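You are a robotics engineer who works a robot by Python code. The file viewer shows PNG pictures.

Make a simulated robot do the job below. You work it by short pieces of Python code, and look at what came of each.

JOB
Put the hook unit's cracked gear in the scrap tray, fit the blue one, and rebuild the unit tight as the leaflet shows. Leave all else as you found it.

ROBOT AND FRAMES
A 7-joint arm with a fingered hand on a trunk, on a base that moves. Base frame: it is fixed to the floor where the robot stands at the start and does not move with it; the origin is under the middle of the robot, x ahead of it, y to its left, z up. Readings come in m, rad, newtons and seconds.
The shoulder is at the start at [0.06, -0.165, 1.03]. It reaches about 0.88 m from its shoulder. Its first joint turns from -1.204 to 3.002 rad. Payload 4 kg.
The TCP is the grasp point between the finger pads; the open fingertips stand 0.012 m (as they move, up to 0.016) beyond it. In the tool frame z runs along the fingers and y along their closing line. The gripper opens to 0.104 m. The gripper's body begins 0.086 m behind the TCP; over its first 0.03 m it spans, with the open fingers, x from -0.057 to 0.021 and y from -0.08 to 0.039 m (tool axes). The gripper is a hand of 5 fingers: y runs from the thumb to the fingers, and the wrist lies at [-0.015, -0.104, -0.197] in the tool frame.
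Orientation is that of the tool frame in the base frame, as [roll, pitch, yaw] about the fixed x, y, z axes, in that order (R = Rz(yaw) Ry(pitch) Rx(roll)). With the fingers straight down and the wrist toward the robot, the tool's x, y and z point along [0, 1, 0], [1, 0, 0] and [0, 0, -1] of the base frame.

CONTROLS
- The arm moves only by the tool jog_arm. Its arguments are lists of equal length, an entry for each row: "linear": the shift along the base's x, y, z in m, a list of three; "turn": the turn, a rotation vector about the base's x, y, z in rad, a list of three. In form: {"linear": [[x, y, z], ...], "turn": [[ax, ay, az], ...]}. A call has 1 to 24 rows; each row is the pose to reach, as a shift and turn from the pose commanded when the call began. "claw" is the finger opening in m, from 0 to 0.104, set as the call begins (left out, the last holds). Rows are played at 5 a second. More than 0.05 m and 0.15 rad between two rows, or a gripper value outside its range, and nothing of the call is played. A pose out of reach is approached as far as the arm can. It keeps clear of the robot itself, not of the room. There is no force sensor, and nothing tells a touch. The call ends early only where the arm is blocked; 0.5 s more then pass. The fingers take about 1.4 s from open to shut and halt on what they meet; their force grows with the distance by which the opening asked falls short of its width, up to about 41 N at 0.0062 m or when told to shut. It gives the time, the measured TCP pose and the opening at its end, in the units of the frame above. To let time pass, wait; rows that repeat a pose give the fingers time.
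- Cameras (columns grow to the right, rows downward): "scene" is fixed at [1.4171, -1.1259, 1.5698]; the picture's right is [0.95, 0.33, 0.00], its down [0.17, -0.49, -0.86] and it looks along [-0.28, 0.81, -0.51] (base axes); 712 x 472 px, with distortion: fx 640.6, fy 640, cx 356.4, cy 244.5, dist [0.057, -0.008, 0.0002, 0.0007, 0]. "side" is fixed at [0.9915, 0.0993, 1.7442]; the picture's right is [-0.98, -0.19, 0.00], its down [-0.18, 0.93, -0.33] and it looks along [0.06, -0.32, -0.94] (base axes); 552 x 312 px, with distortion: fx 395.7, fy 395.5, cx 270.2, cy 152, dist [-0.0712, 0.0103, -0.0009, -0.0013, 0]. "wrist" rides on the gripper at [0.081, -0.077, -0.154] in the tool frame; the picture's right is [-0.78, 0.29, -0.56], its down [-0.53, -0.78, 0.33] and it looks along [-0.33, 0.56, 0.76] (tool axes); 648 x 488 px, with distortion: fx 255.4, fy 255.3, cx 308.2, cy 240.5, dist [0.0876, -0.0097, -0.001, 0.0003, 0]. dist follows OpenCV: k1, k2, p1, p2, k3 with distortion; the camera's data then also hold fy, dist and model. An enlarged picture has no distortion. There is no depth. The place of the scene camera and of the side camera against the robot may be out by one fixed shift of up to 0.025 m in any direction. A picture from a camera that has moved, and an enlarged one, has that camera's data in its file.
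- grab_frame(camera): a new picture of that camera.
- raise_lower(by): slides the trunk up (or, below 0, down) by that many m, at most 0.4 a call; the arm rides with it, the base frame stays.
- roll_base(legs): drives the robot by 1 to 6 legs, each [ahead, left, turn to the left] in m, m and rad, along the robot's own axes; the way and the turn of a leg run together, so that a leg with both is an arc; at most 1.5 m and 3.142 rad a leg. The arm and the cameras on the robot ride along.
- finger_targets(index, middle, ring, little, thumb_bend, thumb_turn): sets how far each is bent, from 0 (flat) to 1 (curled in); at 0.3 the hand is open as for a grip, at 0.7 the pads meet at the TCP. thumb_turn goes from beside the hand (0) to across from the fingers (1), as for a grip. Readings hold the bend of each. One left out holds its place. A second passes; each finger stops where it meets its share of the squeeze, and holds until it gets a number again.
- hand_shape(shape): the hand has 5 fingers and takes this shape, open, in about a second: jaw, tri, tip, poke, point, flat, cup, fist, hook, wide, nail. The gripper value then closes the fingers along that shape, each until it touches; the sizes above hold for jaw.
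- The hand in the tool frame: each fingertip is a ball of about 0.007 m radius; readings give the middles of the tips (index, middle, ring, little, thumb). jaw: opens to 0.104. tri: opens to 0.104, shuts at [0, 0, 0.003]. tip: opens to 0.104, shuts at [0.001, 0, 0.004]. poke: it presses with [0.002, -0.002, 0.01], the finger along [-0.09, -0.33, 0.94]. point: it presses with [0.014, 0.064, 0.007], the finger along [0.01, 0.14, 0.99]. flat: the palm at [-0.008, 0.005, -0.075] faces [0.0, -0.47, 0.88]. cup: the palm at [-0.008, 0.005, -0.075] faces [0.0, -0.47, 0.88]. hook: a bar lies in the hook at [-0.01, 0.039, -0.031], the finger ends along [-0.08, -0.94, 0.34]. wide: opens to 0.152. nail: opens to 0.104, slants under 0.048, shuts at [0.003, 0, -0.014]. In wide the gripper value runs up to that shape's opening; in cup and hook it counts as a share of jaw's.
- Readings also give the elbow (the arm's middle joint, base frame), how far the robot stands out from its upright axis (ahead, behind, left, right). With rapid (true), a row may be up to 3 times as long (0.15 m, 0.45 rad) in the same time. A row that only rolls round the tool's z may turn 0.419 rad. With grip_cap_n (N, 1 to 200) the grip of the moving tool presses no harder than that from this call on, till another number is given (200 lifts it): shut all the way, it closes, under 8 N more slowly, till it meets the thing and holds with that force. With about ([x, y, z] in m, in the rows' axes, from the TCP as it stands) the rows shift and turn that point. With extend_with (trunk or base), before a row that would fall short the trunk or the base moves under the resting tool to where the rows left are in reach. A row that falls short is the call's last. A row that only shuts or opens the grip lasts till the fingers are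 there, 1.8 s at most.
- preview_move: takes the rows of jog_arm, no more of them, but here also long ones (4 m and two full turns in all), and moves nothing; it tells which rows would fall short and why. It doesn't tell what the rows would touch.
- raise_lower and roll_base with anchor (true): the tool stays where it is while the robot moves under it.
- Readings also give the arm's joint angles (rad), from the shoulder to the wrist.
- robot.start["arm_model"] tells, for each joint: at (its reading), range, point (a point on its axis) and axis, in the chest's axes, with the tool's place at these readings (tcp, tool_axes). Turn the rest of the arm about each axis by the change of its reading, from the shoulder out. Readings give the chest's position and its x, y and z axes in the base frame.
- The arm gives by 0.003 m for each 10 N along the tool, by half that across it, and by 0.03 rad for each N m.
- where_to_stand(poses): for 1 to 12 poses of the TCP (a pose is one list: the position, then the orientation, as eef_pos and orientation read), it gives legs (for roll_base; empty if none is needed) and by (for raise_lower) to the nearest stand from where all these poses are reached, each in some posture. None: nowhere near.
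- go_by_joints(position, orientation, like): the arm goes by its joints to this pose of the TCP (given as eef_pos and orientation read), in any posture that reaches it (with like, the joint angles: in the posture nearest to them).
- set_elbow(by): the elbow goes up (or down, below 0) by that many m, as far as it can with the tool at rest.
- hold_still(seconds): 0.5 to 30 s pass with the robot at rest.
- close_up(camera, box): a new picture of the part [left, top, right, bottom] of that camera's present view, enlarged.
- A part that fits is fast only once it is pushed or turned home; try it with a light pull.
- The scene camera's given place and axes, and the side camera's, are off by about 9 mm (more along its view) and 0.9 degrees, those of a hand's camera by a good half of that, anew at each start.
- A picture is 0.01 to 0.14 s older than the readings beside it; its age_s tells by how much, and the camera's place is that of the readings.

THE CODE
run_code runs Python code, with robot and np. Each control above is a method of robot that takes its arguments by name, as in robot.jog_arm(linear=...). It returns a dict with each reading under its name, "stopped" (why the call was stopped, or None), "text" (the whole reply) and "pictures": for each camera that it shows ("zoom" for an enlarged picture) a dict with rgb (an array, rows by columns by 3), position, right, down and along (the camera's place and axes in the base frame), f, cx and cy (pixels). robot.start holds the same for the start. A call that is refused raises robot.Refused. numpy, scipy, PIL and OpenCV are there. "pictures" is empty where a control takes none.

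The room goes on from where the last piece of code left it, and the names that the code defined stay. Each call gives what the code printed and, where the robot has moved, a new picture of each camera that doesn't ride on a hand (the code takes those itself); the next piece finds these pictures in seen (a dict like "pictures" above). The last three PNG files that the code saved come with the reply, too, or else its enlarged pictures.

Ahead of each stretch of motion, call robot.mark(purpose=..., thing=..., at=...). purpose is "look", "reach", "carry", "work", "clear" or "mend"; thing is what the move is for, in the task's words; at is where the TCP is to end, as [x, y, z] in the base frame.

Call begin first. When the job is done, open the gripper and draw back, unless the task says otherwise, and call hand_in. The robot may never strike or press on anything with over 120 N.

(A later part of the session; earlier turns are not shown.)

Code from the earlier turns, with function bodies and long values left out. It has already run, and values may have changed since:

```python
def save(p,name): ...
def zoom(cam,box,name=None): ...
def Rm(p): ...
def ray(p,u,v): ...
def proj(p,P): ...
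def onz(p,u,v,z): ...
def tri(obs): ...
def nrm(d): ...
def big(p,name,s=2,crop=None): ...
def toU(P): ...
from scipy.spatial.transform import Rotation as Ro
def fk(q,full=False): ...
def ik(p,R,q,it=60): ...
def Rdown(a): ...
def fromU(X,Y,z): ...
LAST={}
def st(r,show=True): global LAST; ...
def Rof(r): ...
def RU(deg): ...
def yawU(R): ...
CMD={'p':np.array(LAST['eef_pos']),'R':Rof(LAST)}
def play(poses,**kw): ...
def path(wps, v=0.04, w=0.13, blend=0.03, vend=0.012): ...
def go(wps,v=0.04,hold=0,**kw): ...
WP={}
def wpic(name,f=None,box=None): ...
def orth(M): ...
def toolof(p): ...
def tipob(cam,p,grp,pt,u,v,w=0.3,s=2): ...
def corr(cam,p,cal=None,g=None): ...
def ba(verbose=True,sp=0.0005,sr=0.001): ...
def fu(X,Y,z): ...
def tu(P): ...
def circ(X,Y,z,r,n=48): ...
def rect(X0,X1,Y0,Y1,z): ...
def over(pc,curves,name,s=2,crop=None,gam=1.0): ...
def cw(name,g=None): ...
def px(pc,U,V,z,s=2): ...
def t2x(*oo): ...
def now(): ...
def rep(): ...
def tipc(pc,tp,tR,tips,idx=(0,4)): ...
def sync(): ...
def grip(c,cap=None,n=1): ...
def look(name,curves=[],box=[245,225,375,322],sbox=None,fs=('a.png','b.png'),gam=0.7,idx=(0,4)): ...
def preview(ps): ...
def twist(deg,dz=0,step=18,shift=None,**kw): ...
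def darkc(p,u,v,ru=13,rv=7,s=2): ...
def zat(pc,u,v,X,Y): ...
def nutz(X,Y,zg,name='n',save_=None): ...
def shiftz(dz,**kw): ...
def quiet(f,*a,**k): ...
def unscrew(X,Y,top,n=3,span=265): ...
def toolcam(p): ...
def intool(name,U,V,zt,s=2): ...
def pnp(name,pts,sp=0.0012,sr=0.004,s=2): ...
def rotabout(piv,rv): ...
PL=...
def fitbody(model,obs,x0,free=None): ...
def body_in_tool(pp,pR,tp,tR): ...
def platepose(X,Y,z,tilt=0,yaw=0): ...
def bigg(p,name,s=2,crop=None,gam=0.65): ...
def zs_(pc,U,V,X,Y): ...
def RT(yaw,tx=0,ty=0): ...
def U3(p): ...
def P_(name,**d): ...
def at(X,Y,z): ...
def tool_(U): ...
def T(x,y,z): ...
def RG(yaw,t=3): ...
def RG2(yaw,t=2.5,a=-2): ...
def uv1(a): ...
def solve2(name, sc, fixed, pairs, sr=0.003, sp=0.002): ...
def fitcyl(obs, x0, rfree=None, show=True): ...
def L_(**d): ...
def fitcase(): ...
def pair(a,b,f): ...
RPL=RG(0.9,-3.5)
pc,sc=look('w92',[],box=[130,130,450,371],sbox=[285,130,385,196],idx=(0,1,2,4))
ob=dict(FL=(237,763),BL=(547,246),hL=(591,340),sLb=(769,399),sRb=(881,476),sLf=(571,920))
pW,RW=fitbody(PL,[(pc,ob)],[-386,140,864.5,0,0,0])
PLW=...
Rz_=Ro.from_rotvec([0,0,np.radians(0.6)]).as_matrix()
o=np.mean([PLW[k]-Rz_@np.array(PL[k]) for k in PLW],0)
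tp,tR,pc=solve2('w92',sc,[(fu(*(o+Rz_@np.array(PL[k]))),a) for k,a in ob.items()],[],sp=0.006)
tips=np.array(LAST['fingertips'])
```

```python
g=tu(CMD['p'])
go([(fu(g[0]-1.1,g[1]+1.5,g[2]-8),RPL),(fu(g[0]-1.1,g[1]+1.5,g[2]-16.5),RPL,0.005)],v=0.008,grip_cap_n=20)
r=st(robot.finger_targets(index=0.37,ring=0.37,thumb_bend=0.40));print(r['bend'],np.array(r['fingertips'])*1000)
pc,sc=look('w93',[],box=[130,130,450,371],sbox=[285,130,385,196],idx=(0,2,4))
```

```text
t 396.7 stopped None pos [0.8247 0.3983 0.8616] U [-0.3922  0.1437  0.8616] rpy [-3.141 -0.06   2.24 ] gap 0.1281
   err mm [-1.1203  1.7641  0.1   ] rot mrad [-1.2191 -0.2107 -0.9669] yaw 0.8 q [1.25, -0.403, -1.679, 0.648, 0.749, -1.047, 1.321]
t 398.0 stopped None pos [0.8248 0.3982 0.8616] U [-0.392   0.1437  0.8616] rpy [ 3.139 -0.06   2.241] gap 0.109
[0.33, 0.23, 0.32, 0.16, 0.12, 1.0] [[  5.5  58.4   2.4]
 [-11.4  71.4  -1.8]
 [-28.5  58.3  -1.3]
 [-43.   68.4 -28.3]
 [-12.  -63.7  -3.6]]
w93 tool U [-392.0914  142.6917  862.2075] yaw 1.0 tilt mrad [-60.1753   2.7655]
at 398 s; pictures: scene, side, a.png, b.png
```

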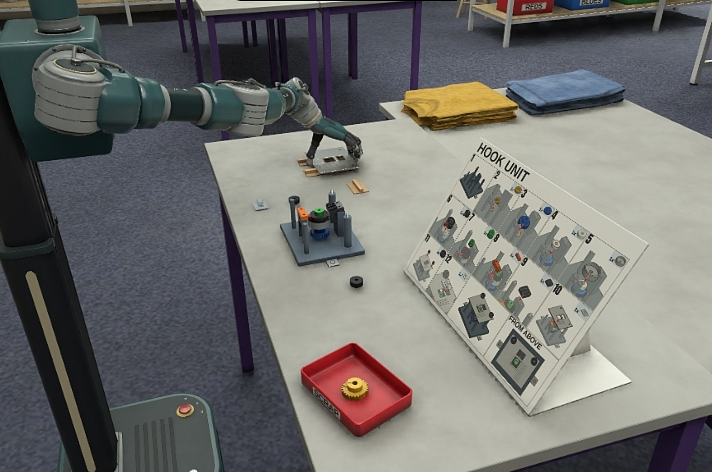

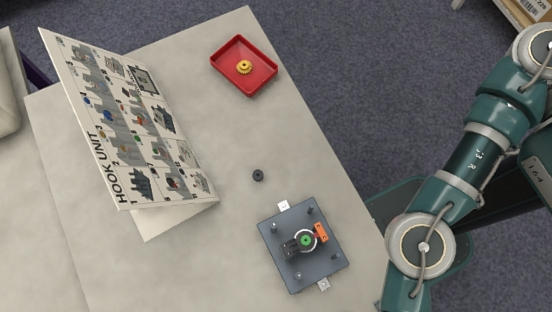

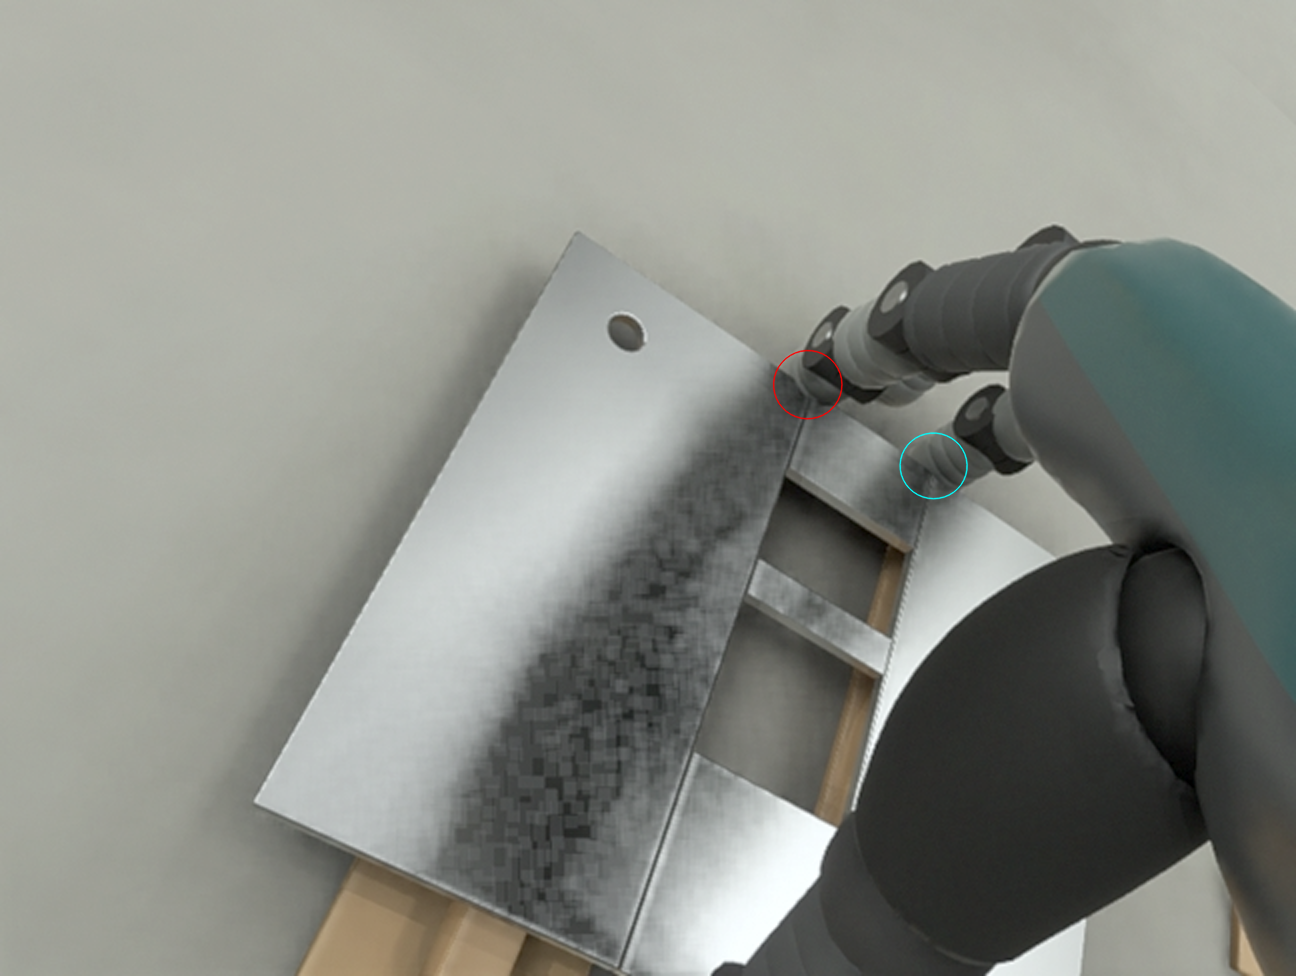

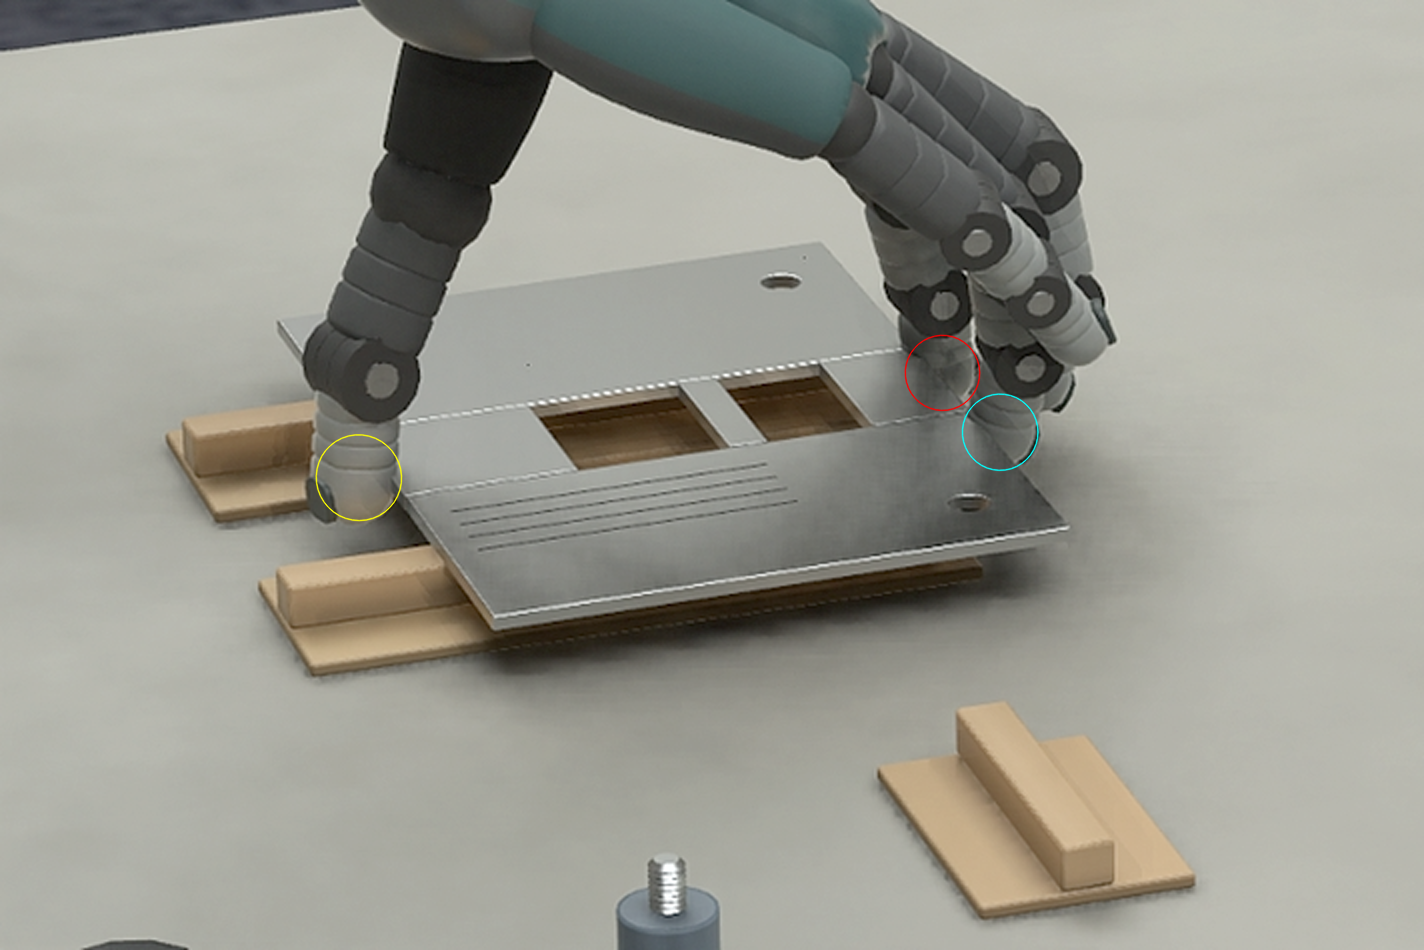

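```python
def plate_in_hand(name,ob,tips=None):
    pc=cw(name);tp,tR=toolof(WP[name])
    pW,RW=fitbody(PL,[(pc,ob)],list(tu(tp)+[8,-4,4])+[0,0,0])
    o,R=body_in_tool(pW,RW,tp,tR);print('origin in tool',o)
    tips=np.array(LAST['fingertips'])*1000 if tips is None else tips
    for i in (0,2,4): print(' tip',i,'in plate',R.T@(tips[i]-o))
    return o,R
o93,R93=plate_in_hand('w93',dict(FL=(254,802),BL=(578,232),hL=(627,331),sLf=(620,967),sLb=(807,397)))
pS,RS=fitbody(PL,[(sc,dict(FL=(277,320),BL=(821,242),hL=(781,281),hR=(969,502),BR=(1069,526),FR=(494,617),sRf=(409,494)))],[-386,140,864.5,0,0,0])
s=zoom('scene',[295,150,335,177]);bigg(s,'a.png')
```

```text
body pos [-382.3962  134.8219  865.6801] rot deg [-1.053   1.8445  1.1499] rms 0.59 max 0.9
origin in tool [-9.329  -8.0239 -4.0714]
 tip 0 in plate [-14.8528  66.5746  -4.5967]
 tip 2 in plate [19.2365 66.3371 -1.8469]
 tip 4 in plate [  2.531  -55.6565  -1.7676]
body pos [-384.4238  136.6643  865.0179] rot deg [-0.0204  0.0372  1.1944] rms 0.53 max 1.0
at 398 s; pictures: a.png
```

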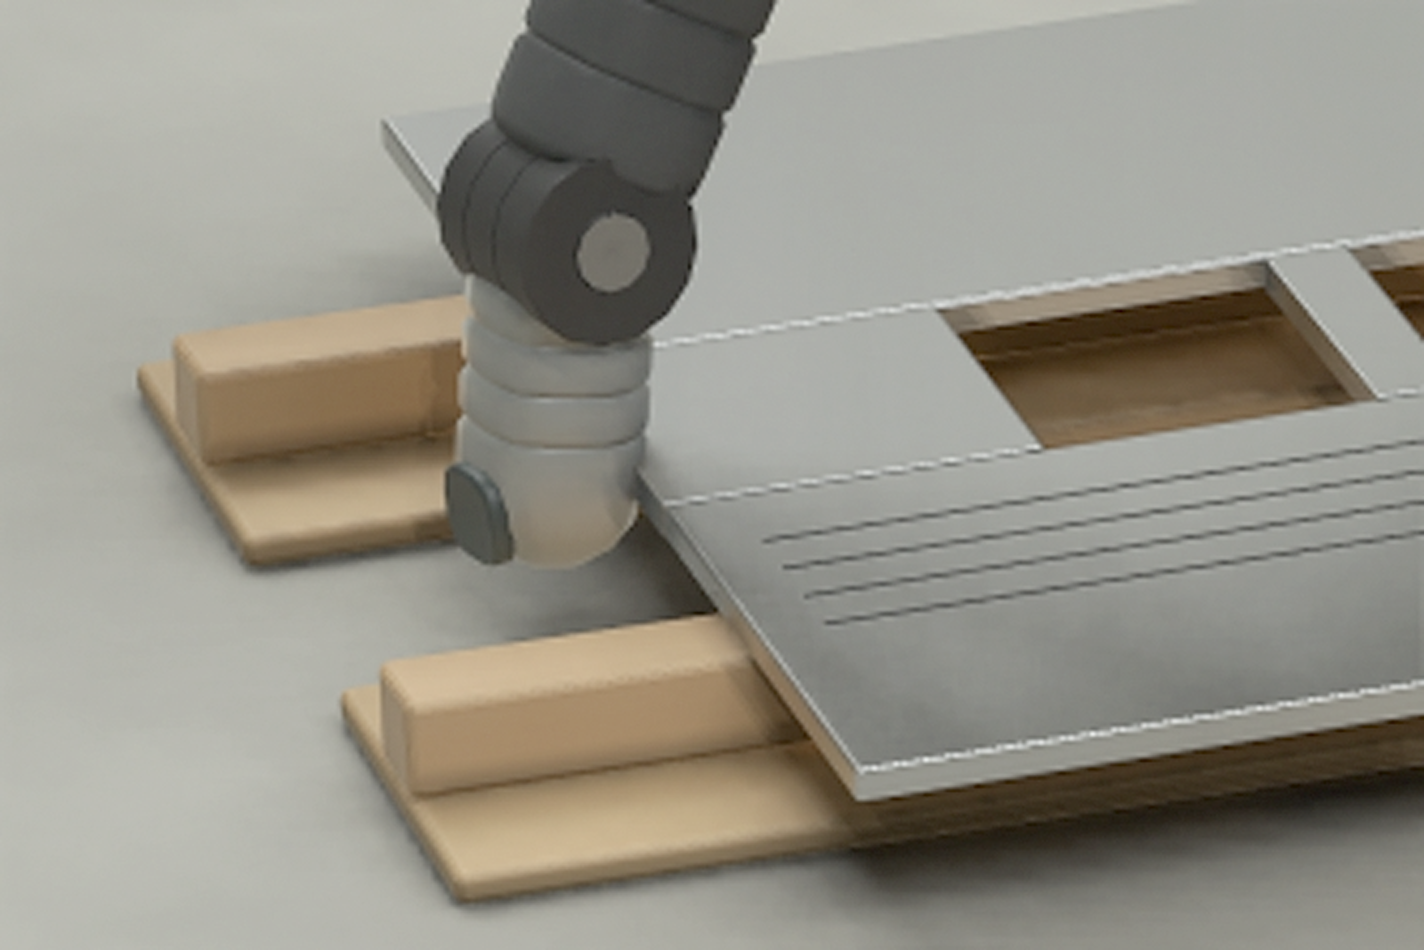

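```python
robot.mark(purpose='carry',thing='top plate',at=[float(a) for a in fu(-9,8,931.5)])
g=tu(CMD['p'])
go([(fu(g[0],g[1],g[2]+7),RPL,0.003)],v=0.003)
print(np.array(LAST['fingertips'])*1000)
pc,sc=look('w94',[],box=[130,130,450,371],sbox=[285,130,385,196],idx=())
```

```text
t 399.1 stopped None pos [0.8275 0.3978 0.868 ] U [-0.3901  0.1456  0.868 ] rpy [-3.134 -0.06   2.243] gap 0.1042
   err mm [ 1.6797  1.2641 -0.5   ] rot mrad [-5.5643  5.259   2.4566] yaw 1.0 q [1.264, -0.4, -1.665, 0.66, 0.759, -1.061, 1.309]
[[  6.5  56.1   2.2]
 [-11.4  71.4  -1.8]
 [-27.9  55.8  -2. ]
 [-43.   68.4 -28.3]
 [-10.2 -61.9  -2.2]]
w94 tool U [-392.4379  144.1394  869.9086] yaw 1.0 tilt mrad [-60.0976  -4.9033]
at 399 s; pictures: scene, side, a.png, b.png
```

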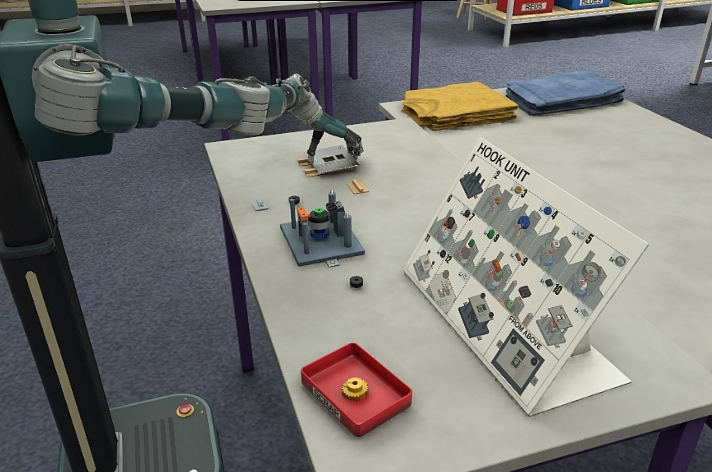

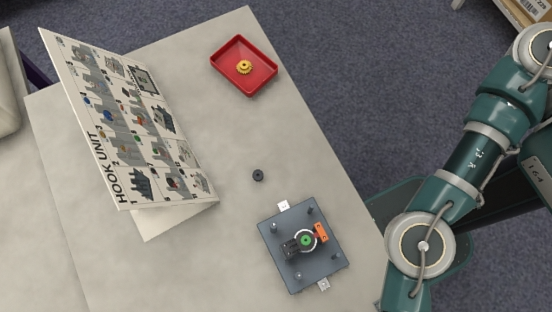

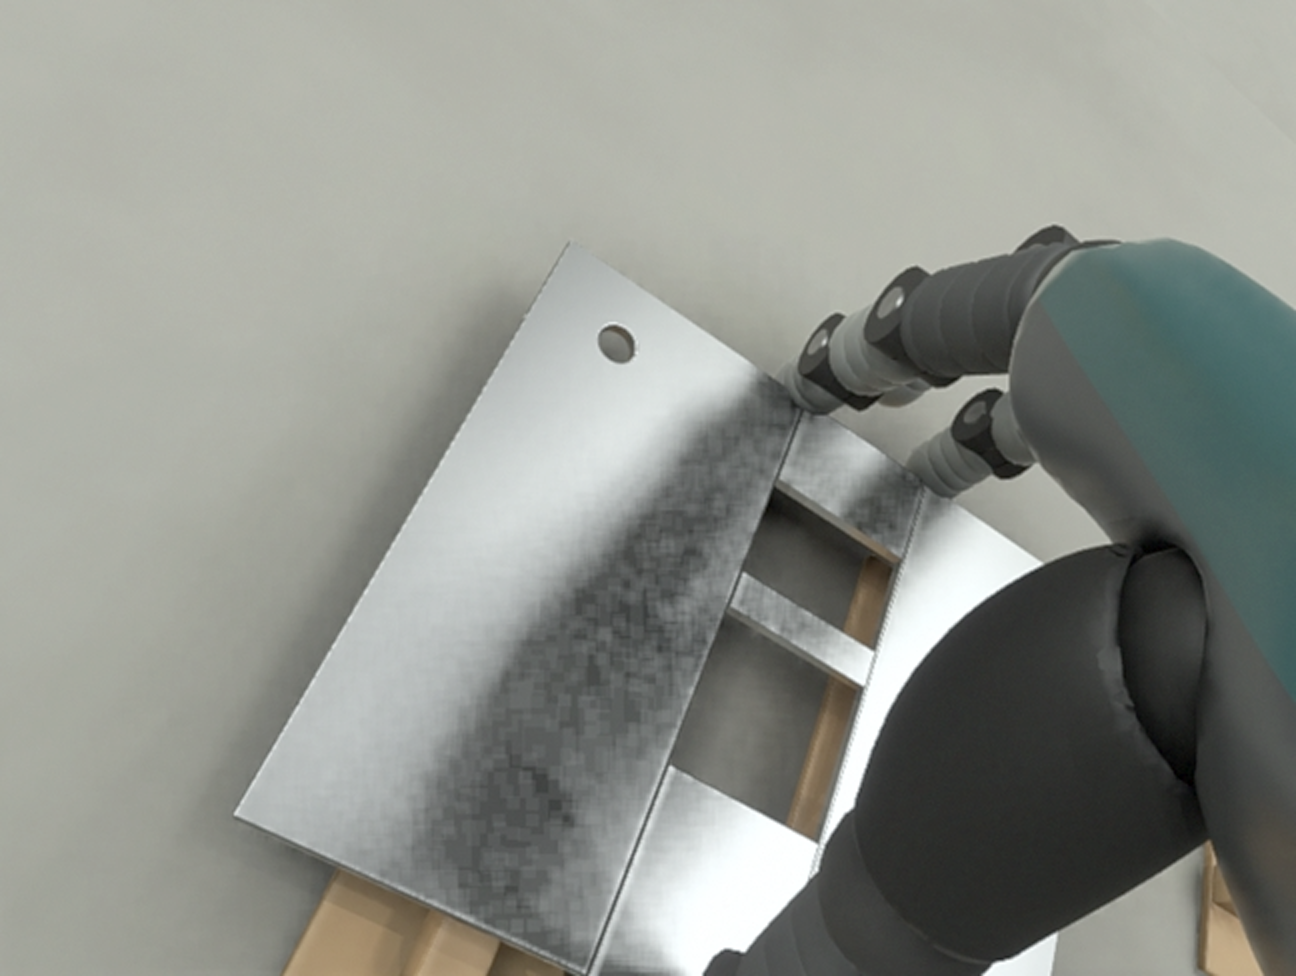

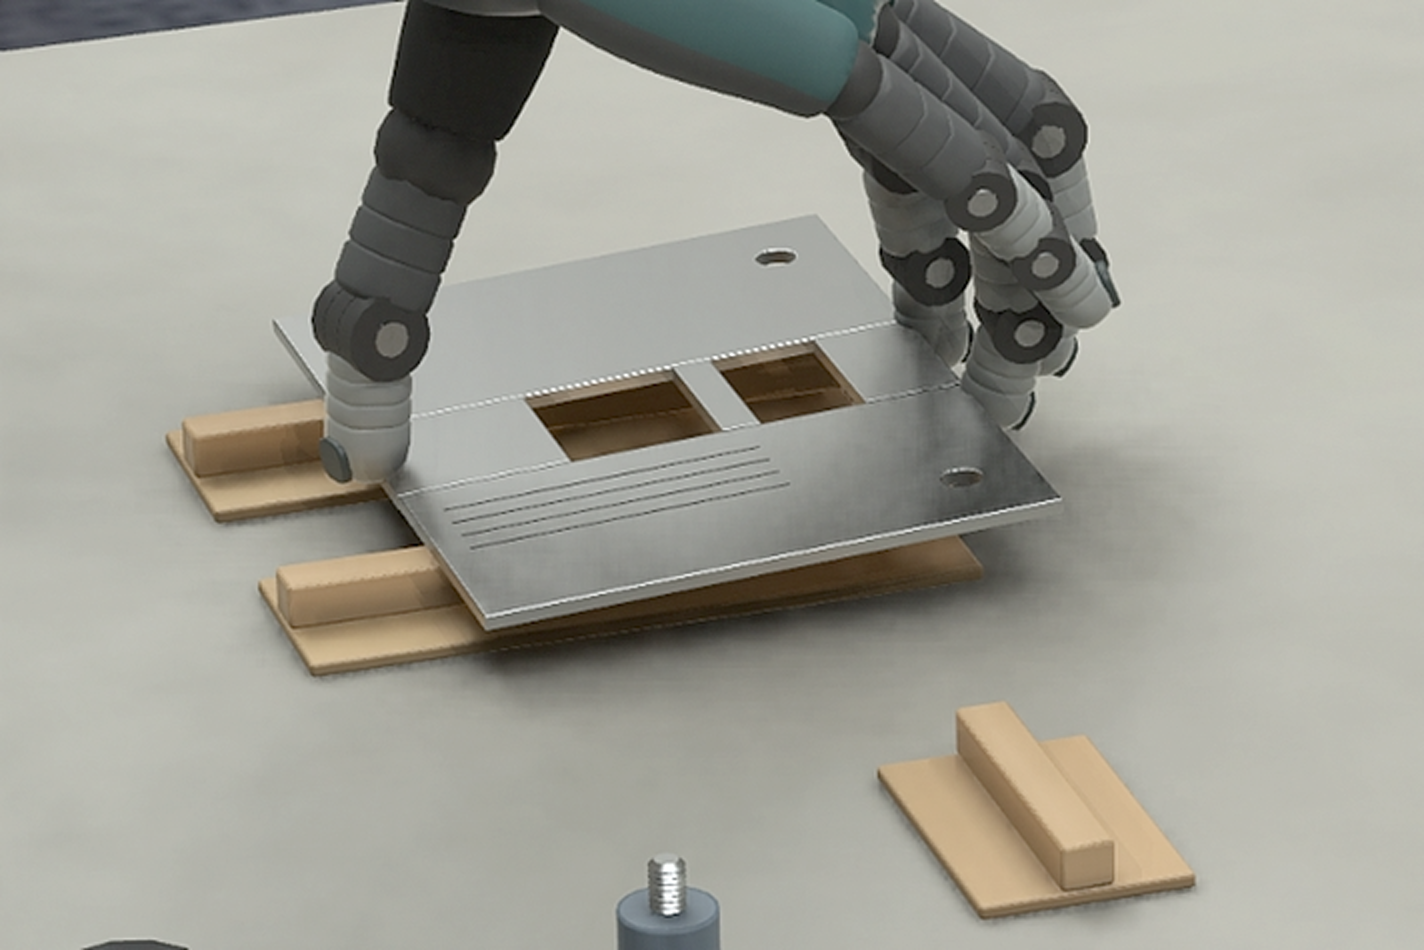

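```python
robot.mark(purpose='mend',thing='top plate',at=[float(a) for a in fu(-394,141,861)])
g=tu(CMD['p'])
go([(fu(g[0],g[1],g[2]-5.5),RPL,0.003)],v=0.003)
grip(0.126)
print(LAST['bend'])
pc,sc=look('w95',[],box=[130,130,450,371],sbox=[285,130,385,196],idx=(0,2,4))
```

```text
t 400.0 stopped None pos [0.8269 0.3978 0.8684] U [-0.3904  0.1451  0.8684] rpy [-3.122 -0.058  2.241] gap 0.0993
   err mm [1.0797 1.2641 5.4   ] rot mrad [-14.5672  13.4103   1.1632] yaw 1.0 q [1.26, -0.408, -1.655, 0.632, 0.775, -1.058, 1.283]
t 401.6 stopped None pos [0.8247 0.3971 0.8637] U [-0.3912  0.143   0.8637] rpy [-3.141 -0.058  2.241] gap 0.1289
   err mm [-1.1203  0.5641  0.7   ] rot mrad [-2.7864 -1.4535  0.0325] yaw 0.9 q [1.251, -0.401, -1.672, 0.653, 0.747, -1.051, 1.318]
   tips [  5.8  70.2  -3.9 -11.7  70.9  -4.4 -26.2  71.1  -5.6 -43.1  70.1 -29.5   0.1 -71.8  -5.8]
[0.24, 0.23, 0.23, 0.13, 0.0, 1.0]
w95 tool U [-392.2954  142.4136  863.7033] yaw 1.01 tilt mrad [-58.851   -1.0044]
at 402 s; pictures: scene, side, a.png, b.png
```

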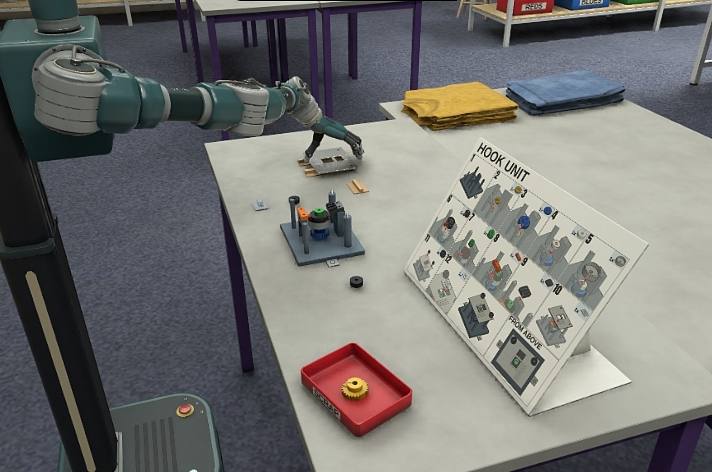

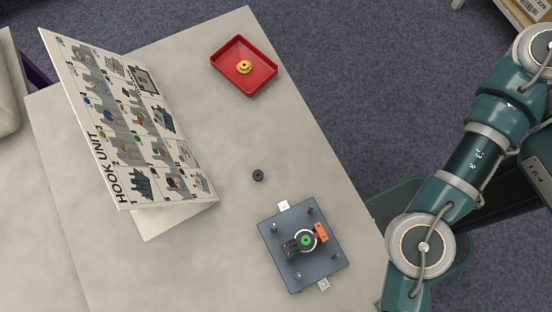

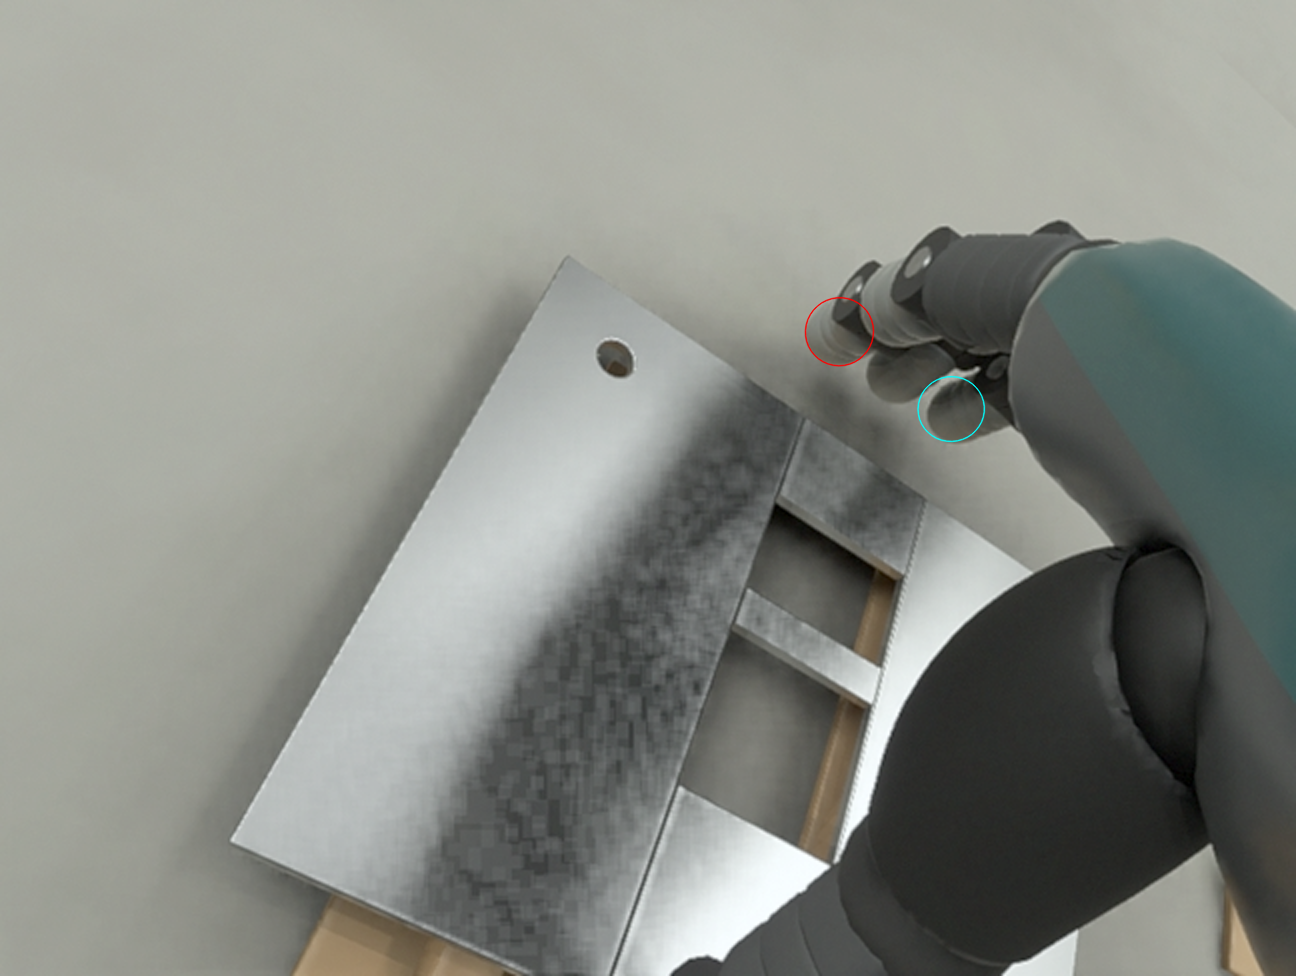

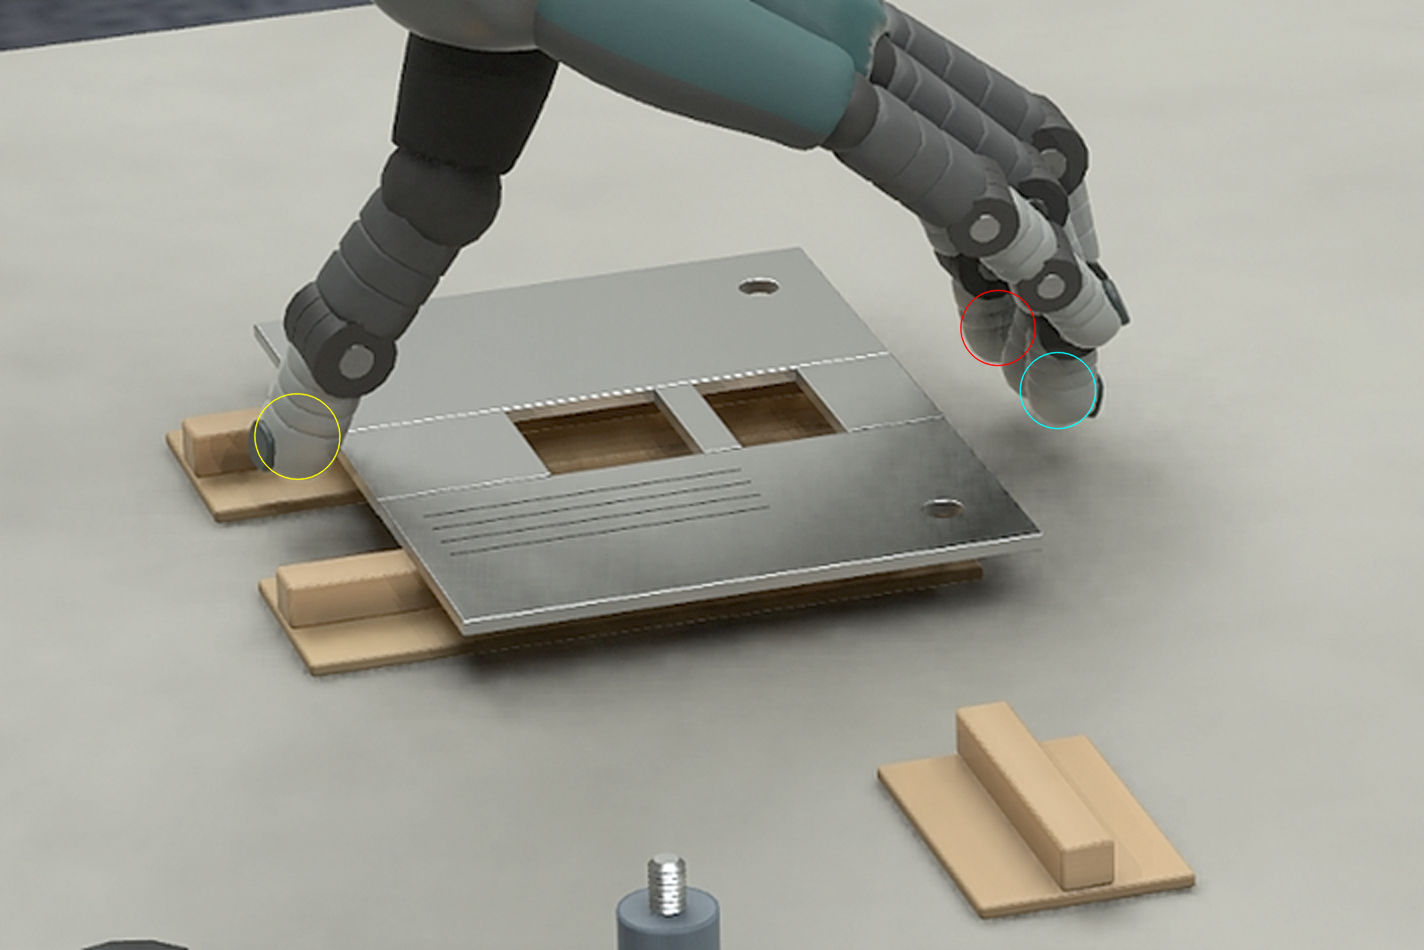

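```python
import inspect
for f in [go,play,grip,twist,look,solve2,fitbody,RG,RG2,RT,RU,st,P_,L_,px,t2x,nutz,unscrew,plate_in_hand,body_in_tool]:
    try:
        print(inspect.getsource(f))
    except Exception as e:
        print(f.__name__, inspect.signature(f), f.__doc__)
print(PL)
st()
```

```text
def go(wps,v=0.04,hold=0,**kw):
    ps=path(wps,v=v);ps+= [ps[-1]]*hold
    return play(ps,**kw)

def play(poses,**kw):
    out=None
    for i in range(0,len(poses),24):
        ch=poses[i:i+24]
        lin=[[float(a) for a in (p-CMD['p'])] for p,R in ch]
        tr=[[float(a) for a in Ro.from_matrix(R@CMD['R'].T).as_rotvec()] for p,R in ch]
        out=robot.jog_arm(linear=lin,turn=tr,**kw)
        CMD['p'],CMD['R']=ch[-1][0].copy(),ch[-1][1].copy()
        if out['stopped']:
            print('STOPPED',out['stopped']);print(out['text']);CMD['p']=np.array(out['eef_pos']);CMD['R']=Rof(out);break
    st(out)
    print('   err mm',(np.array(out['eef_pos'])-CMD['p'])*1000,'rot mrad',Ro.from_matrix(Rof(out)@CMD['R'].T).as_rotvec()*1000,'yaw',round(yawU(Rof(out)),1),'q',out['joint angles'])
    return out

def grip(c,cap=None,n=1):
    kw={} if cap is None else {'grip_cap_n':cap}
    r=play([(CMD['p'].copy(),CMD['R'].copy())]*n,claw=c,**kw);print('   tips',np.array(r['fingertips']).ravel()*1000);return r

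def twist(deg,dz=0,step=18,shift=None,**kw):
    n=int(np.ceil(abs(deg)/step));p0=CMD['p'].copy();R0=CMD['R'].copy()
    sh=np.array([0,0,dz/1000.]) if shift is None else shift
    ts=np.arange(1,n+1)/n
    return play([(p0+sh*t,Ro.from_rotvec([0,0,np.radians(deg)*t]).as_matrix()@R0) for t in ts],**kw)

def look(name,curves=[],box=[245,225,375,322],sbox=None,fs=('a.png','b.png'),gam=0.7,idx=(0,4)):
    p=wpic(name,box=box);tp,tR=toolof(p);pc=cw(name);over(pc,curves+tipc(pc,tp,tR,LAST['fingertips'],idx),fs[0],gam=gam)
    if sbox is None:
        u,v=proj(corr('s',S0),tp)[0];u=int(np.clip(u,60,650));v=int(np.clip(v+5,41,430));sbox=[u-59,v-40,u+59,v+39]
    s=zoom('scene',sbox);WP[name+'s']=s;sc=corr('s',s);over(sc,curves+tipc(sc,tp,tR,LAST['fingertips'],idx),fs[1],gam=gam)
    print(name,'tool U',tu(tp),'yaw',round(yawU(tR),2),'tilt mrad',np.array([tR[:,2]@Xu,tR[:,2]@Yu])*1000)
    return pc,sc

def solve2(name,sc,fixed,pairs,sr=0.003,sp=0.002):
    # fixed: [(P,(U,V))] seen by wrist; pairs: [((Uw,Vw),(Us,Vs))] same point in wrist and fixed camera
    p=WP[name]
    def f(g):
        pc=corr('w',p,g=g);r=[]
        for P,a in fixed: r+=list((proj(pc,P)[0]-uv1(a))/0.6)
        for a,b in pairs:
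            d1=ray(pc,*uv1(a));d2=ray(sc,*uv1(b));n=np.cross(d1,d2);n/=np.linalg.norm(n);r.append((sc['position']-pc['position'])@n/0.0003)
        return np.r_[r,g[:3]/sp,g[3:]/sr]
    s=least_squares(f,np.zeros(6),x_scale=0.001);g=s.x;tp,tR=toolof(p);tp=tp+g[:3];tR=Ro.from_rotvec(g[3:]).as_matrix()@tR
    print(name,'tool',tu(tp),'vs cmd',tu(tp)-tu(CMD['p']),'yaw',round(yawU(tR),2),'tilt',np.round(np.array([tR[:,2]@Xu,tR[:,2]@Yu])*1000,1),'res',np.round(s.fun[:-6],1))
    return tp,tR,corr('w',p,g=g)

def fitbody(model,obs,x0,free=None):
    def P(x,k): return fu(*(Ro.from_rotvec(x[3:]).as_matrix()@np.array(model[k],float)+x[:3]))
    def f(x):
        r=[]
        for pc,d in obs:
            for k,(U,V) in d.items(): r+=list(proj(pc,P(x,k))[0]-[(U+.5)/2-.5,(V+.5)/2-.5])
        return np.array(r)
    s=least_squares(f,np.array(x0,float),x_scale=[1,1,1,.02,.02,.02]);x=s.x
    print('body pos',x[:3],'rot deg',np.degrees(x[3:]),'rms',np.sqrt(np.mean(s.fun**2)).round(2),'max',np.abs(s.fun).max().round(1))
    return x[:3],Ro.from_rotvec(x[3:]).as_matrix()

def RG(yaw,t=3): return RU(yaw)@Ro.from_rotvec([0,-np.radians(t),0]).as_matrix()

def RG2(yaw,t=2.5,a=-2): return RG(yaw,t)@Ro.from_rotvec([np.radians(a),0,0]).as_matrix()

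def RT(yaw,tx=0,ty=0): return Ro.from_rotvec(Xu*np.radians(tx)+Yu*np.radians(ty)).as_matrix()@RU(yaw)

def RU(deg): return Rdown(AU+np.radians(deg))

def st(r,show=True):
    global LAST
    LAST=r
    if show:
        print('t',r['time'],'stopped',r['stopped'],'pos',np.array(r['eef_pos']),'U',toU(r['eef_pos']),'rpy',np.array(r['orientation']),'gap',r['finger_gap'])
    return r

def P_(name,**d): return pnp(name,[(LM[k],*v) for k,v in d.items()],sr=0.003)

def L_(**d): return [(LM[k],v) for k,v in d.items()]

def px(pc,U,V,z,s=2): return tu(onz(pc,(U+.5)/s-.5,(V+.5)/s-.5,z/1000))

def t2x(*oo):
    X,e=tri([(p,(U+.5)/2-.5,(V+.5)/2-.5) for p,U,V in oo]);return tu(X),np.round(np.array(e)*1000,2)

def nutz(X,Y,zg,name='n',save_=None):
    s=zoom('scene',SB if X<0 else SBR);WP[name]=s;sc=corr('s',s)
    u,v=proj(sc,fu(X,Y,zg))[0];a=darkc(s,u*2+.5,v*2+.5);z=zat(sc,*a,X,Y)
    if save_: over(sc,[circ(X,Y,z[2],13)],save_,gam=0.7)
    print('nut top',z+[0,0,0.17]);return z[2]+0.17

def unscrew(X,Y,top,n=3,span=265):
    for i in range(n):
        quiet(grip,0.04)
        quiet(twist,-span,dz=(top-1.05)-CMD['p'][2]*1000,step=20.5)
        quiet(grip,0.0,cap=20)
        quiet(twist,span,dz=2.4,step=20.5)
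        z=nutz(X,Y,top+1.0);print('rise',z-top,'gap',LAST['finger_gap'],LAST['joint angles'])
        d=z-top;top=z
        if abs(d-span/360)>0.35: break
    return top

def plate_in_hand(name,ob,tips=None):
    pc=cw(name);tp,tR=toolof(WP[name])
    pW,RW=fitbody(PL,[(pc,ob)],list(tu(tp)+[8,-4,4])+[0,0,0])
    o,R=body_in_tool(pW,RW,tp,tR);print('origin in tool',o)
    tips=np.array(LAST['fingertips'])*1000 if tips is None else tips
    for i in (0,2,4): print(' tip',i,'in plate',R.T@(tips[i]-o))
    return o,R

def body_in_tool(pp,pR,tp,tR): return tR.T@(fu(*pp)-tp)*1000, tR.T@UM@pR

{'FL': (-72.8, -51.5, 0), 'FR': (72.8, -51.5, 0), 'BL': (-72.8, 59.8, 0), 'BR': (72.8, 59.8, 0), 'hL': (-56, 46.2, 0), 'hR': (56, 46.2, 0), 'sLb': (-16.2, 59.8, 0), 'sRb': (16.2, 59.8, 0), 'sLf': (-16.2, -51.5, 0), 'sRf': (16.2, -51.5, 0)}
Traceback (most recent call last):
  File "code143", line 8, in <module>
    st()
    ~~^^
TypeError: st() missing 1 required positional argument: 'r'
at 402 s; pictures: none, as the robot has not moved
```

```python
pc=cw('w95');sc=corr('s',WP['w95s'])
obw=dict(FL=(230,841),BL=(567,256),hL=(615,358),sLb=(804,419),sRb=(924,498))
obs=dict(FL=(254,325),BL=(799,247),hL=(758,286),hR=(942,508),BR=(1042,533),FR=(462,624),sLb=(889,353),sRb=(941,418),sRf=(379,499))
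x0=[-386,132,864.5,0,0,0]
fitbody(PL,[(pc,obw)],x0);fitbody(PL,[(sc,obs)],x0);pp,pR=fitbody(PL,[(pc,obw),(sc,obs)],x0)
for k,v in obw.items(): print(k,px(pc,*v,864.5))
for k,v in obs.items(): print('s',k,px(sc,*v,864.5))
print(tu(CMD['p']),tu(toolof(WP['w95'])[0]))
print(LAST['text'])
pc2,sc2=look('w96',[],box=[100,100,500,401],sbox=[285,130,385,196])
```

```text
body pos [-382.0156  129.3857  866.28  ] rot deg [-0.0366 -0.12    0.8558] rms 0.33 max 0.8
body pos [-381.4871  130.5793  865.9473] rot deg [0.0861 0.0254 0.7472] rms 0.52 max 1.2
body pos [-381.7787  130.3035  865.7177] rot deg [-0.0013 -0.0757  0.9717] rms 1.11 max 2.7
FL [-453.886    76.9832  864.5   ]
BL [-455.5618  189.4662  864.5   ]
hL [-438.479  175.976  864.5  ]
sLb [-398.1708  190.0269  864.5   ]
sRb [-365.6213  191.1462  864.5   ]
s FL [-456.4755   78.7692  864.5   ]
s BL [-458.2195  190.5339  864.5   ]
s hL [-442.0746  177.0954  864.5   ]
s hR [-329.5327  178.5778  864.5   ]
s BR [-312.6632  192.5999  864.5   ]
s FR [-310.0946   80.4334  864.5   ]
s sLb [-401.9736  191.3209  864.5   ]
s sRb [-369.0635  191.2116  864.5   ]
s sRf [-368.6028   80.4646  864.5   ]
[-390.1  143.5  863. ] [-392.2954  142.4136  863.7033]
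time: 401.6
eef_pos: [0.8247, 0.3971, 0.8637]
orientation: [-3.141, -0.058, 2.241]
finger_gap: 0.1289
shape: wide
bend: [0.24, 0.23, 0.23, 0.13, 0.0, 1.0]
fingertips: [[0.0058, 0.0702, -0.0039], [-0.0117, 0.0709, -0.0044], [-0.0262, 0.0711, -0.0056], [-0.0431, 0.0701, -0.0295], [0.0001, -0.0718, -0.0058]]
joint angles: [1.251, -0.401, -1.672, 0.653, 0.747, -1.051, 1.318]
elbow: [0.79, -0.0018, 1.1344]
joints allow a turn about the tool's z of: [0.0, -1.047]
trunk travel left (down, up): [-0.728, 0.182]
robot x, y, heading: [0.5041, -0.199, 0.644]
stands out: [0.704, 0.24, 0.305, 0.24]
chest position: [0.5051, -0.1976, 1.23]
chest axes: [[0.7988, 0.6015, -0.003], [-0.6015, 0.7988, -0.0004], [0.0022, 0.0022, 1.0]]
w96 tool U [-392.2954  142.4136  863.7033] yaw 1.01 tilt mrad [-58.851   -1.0044]
at 402 s; pictures: a.png, b.png
```

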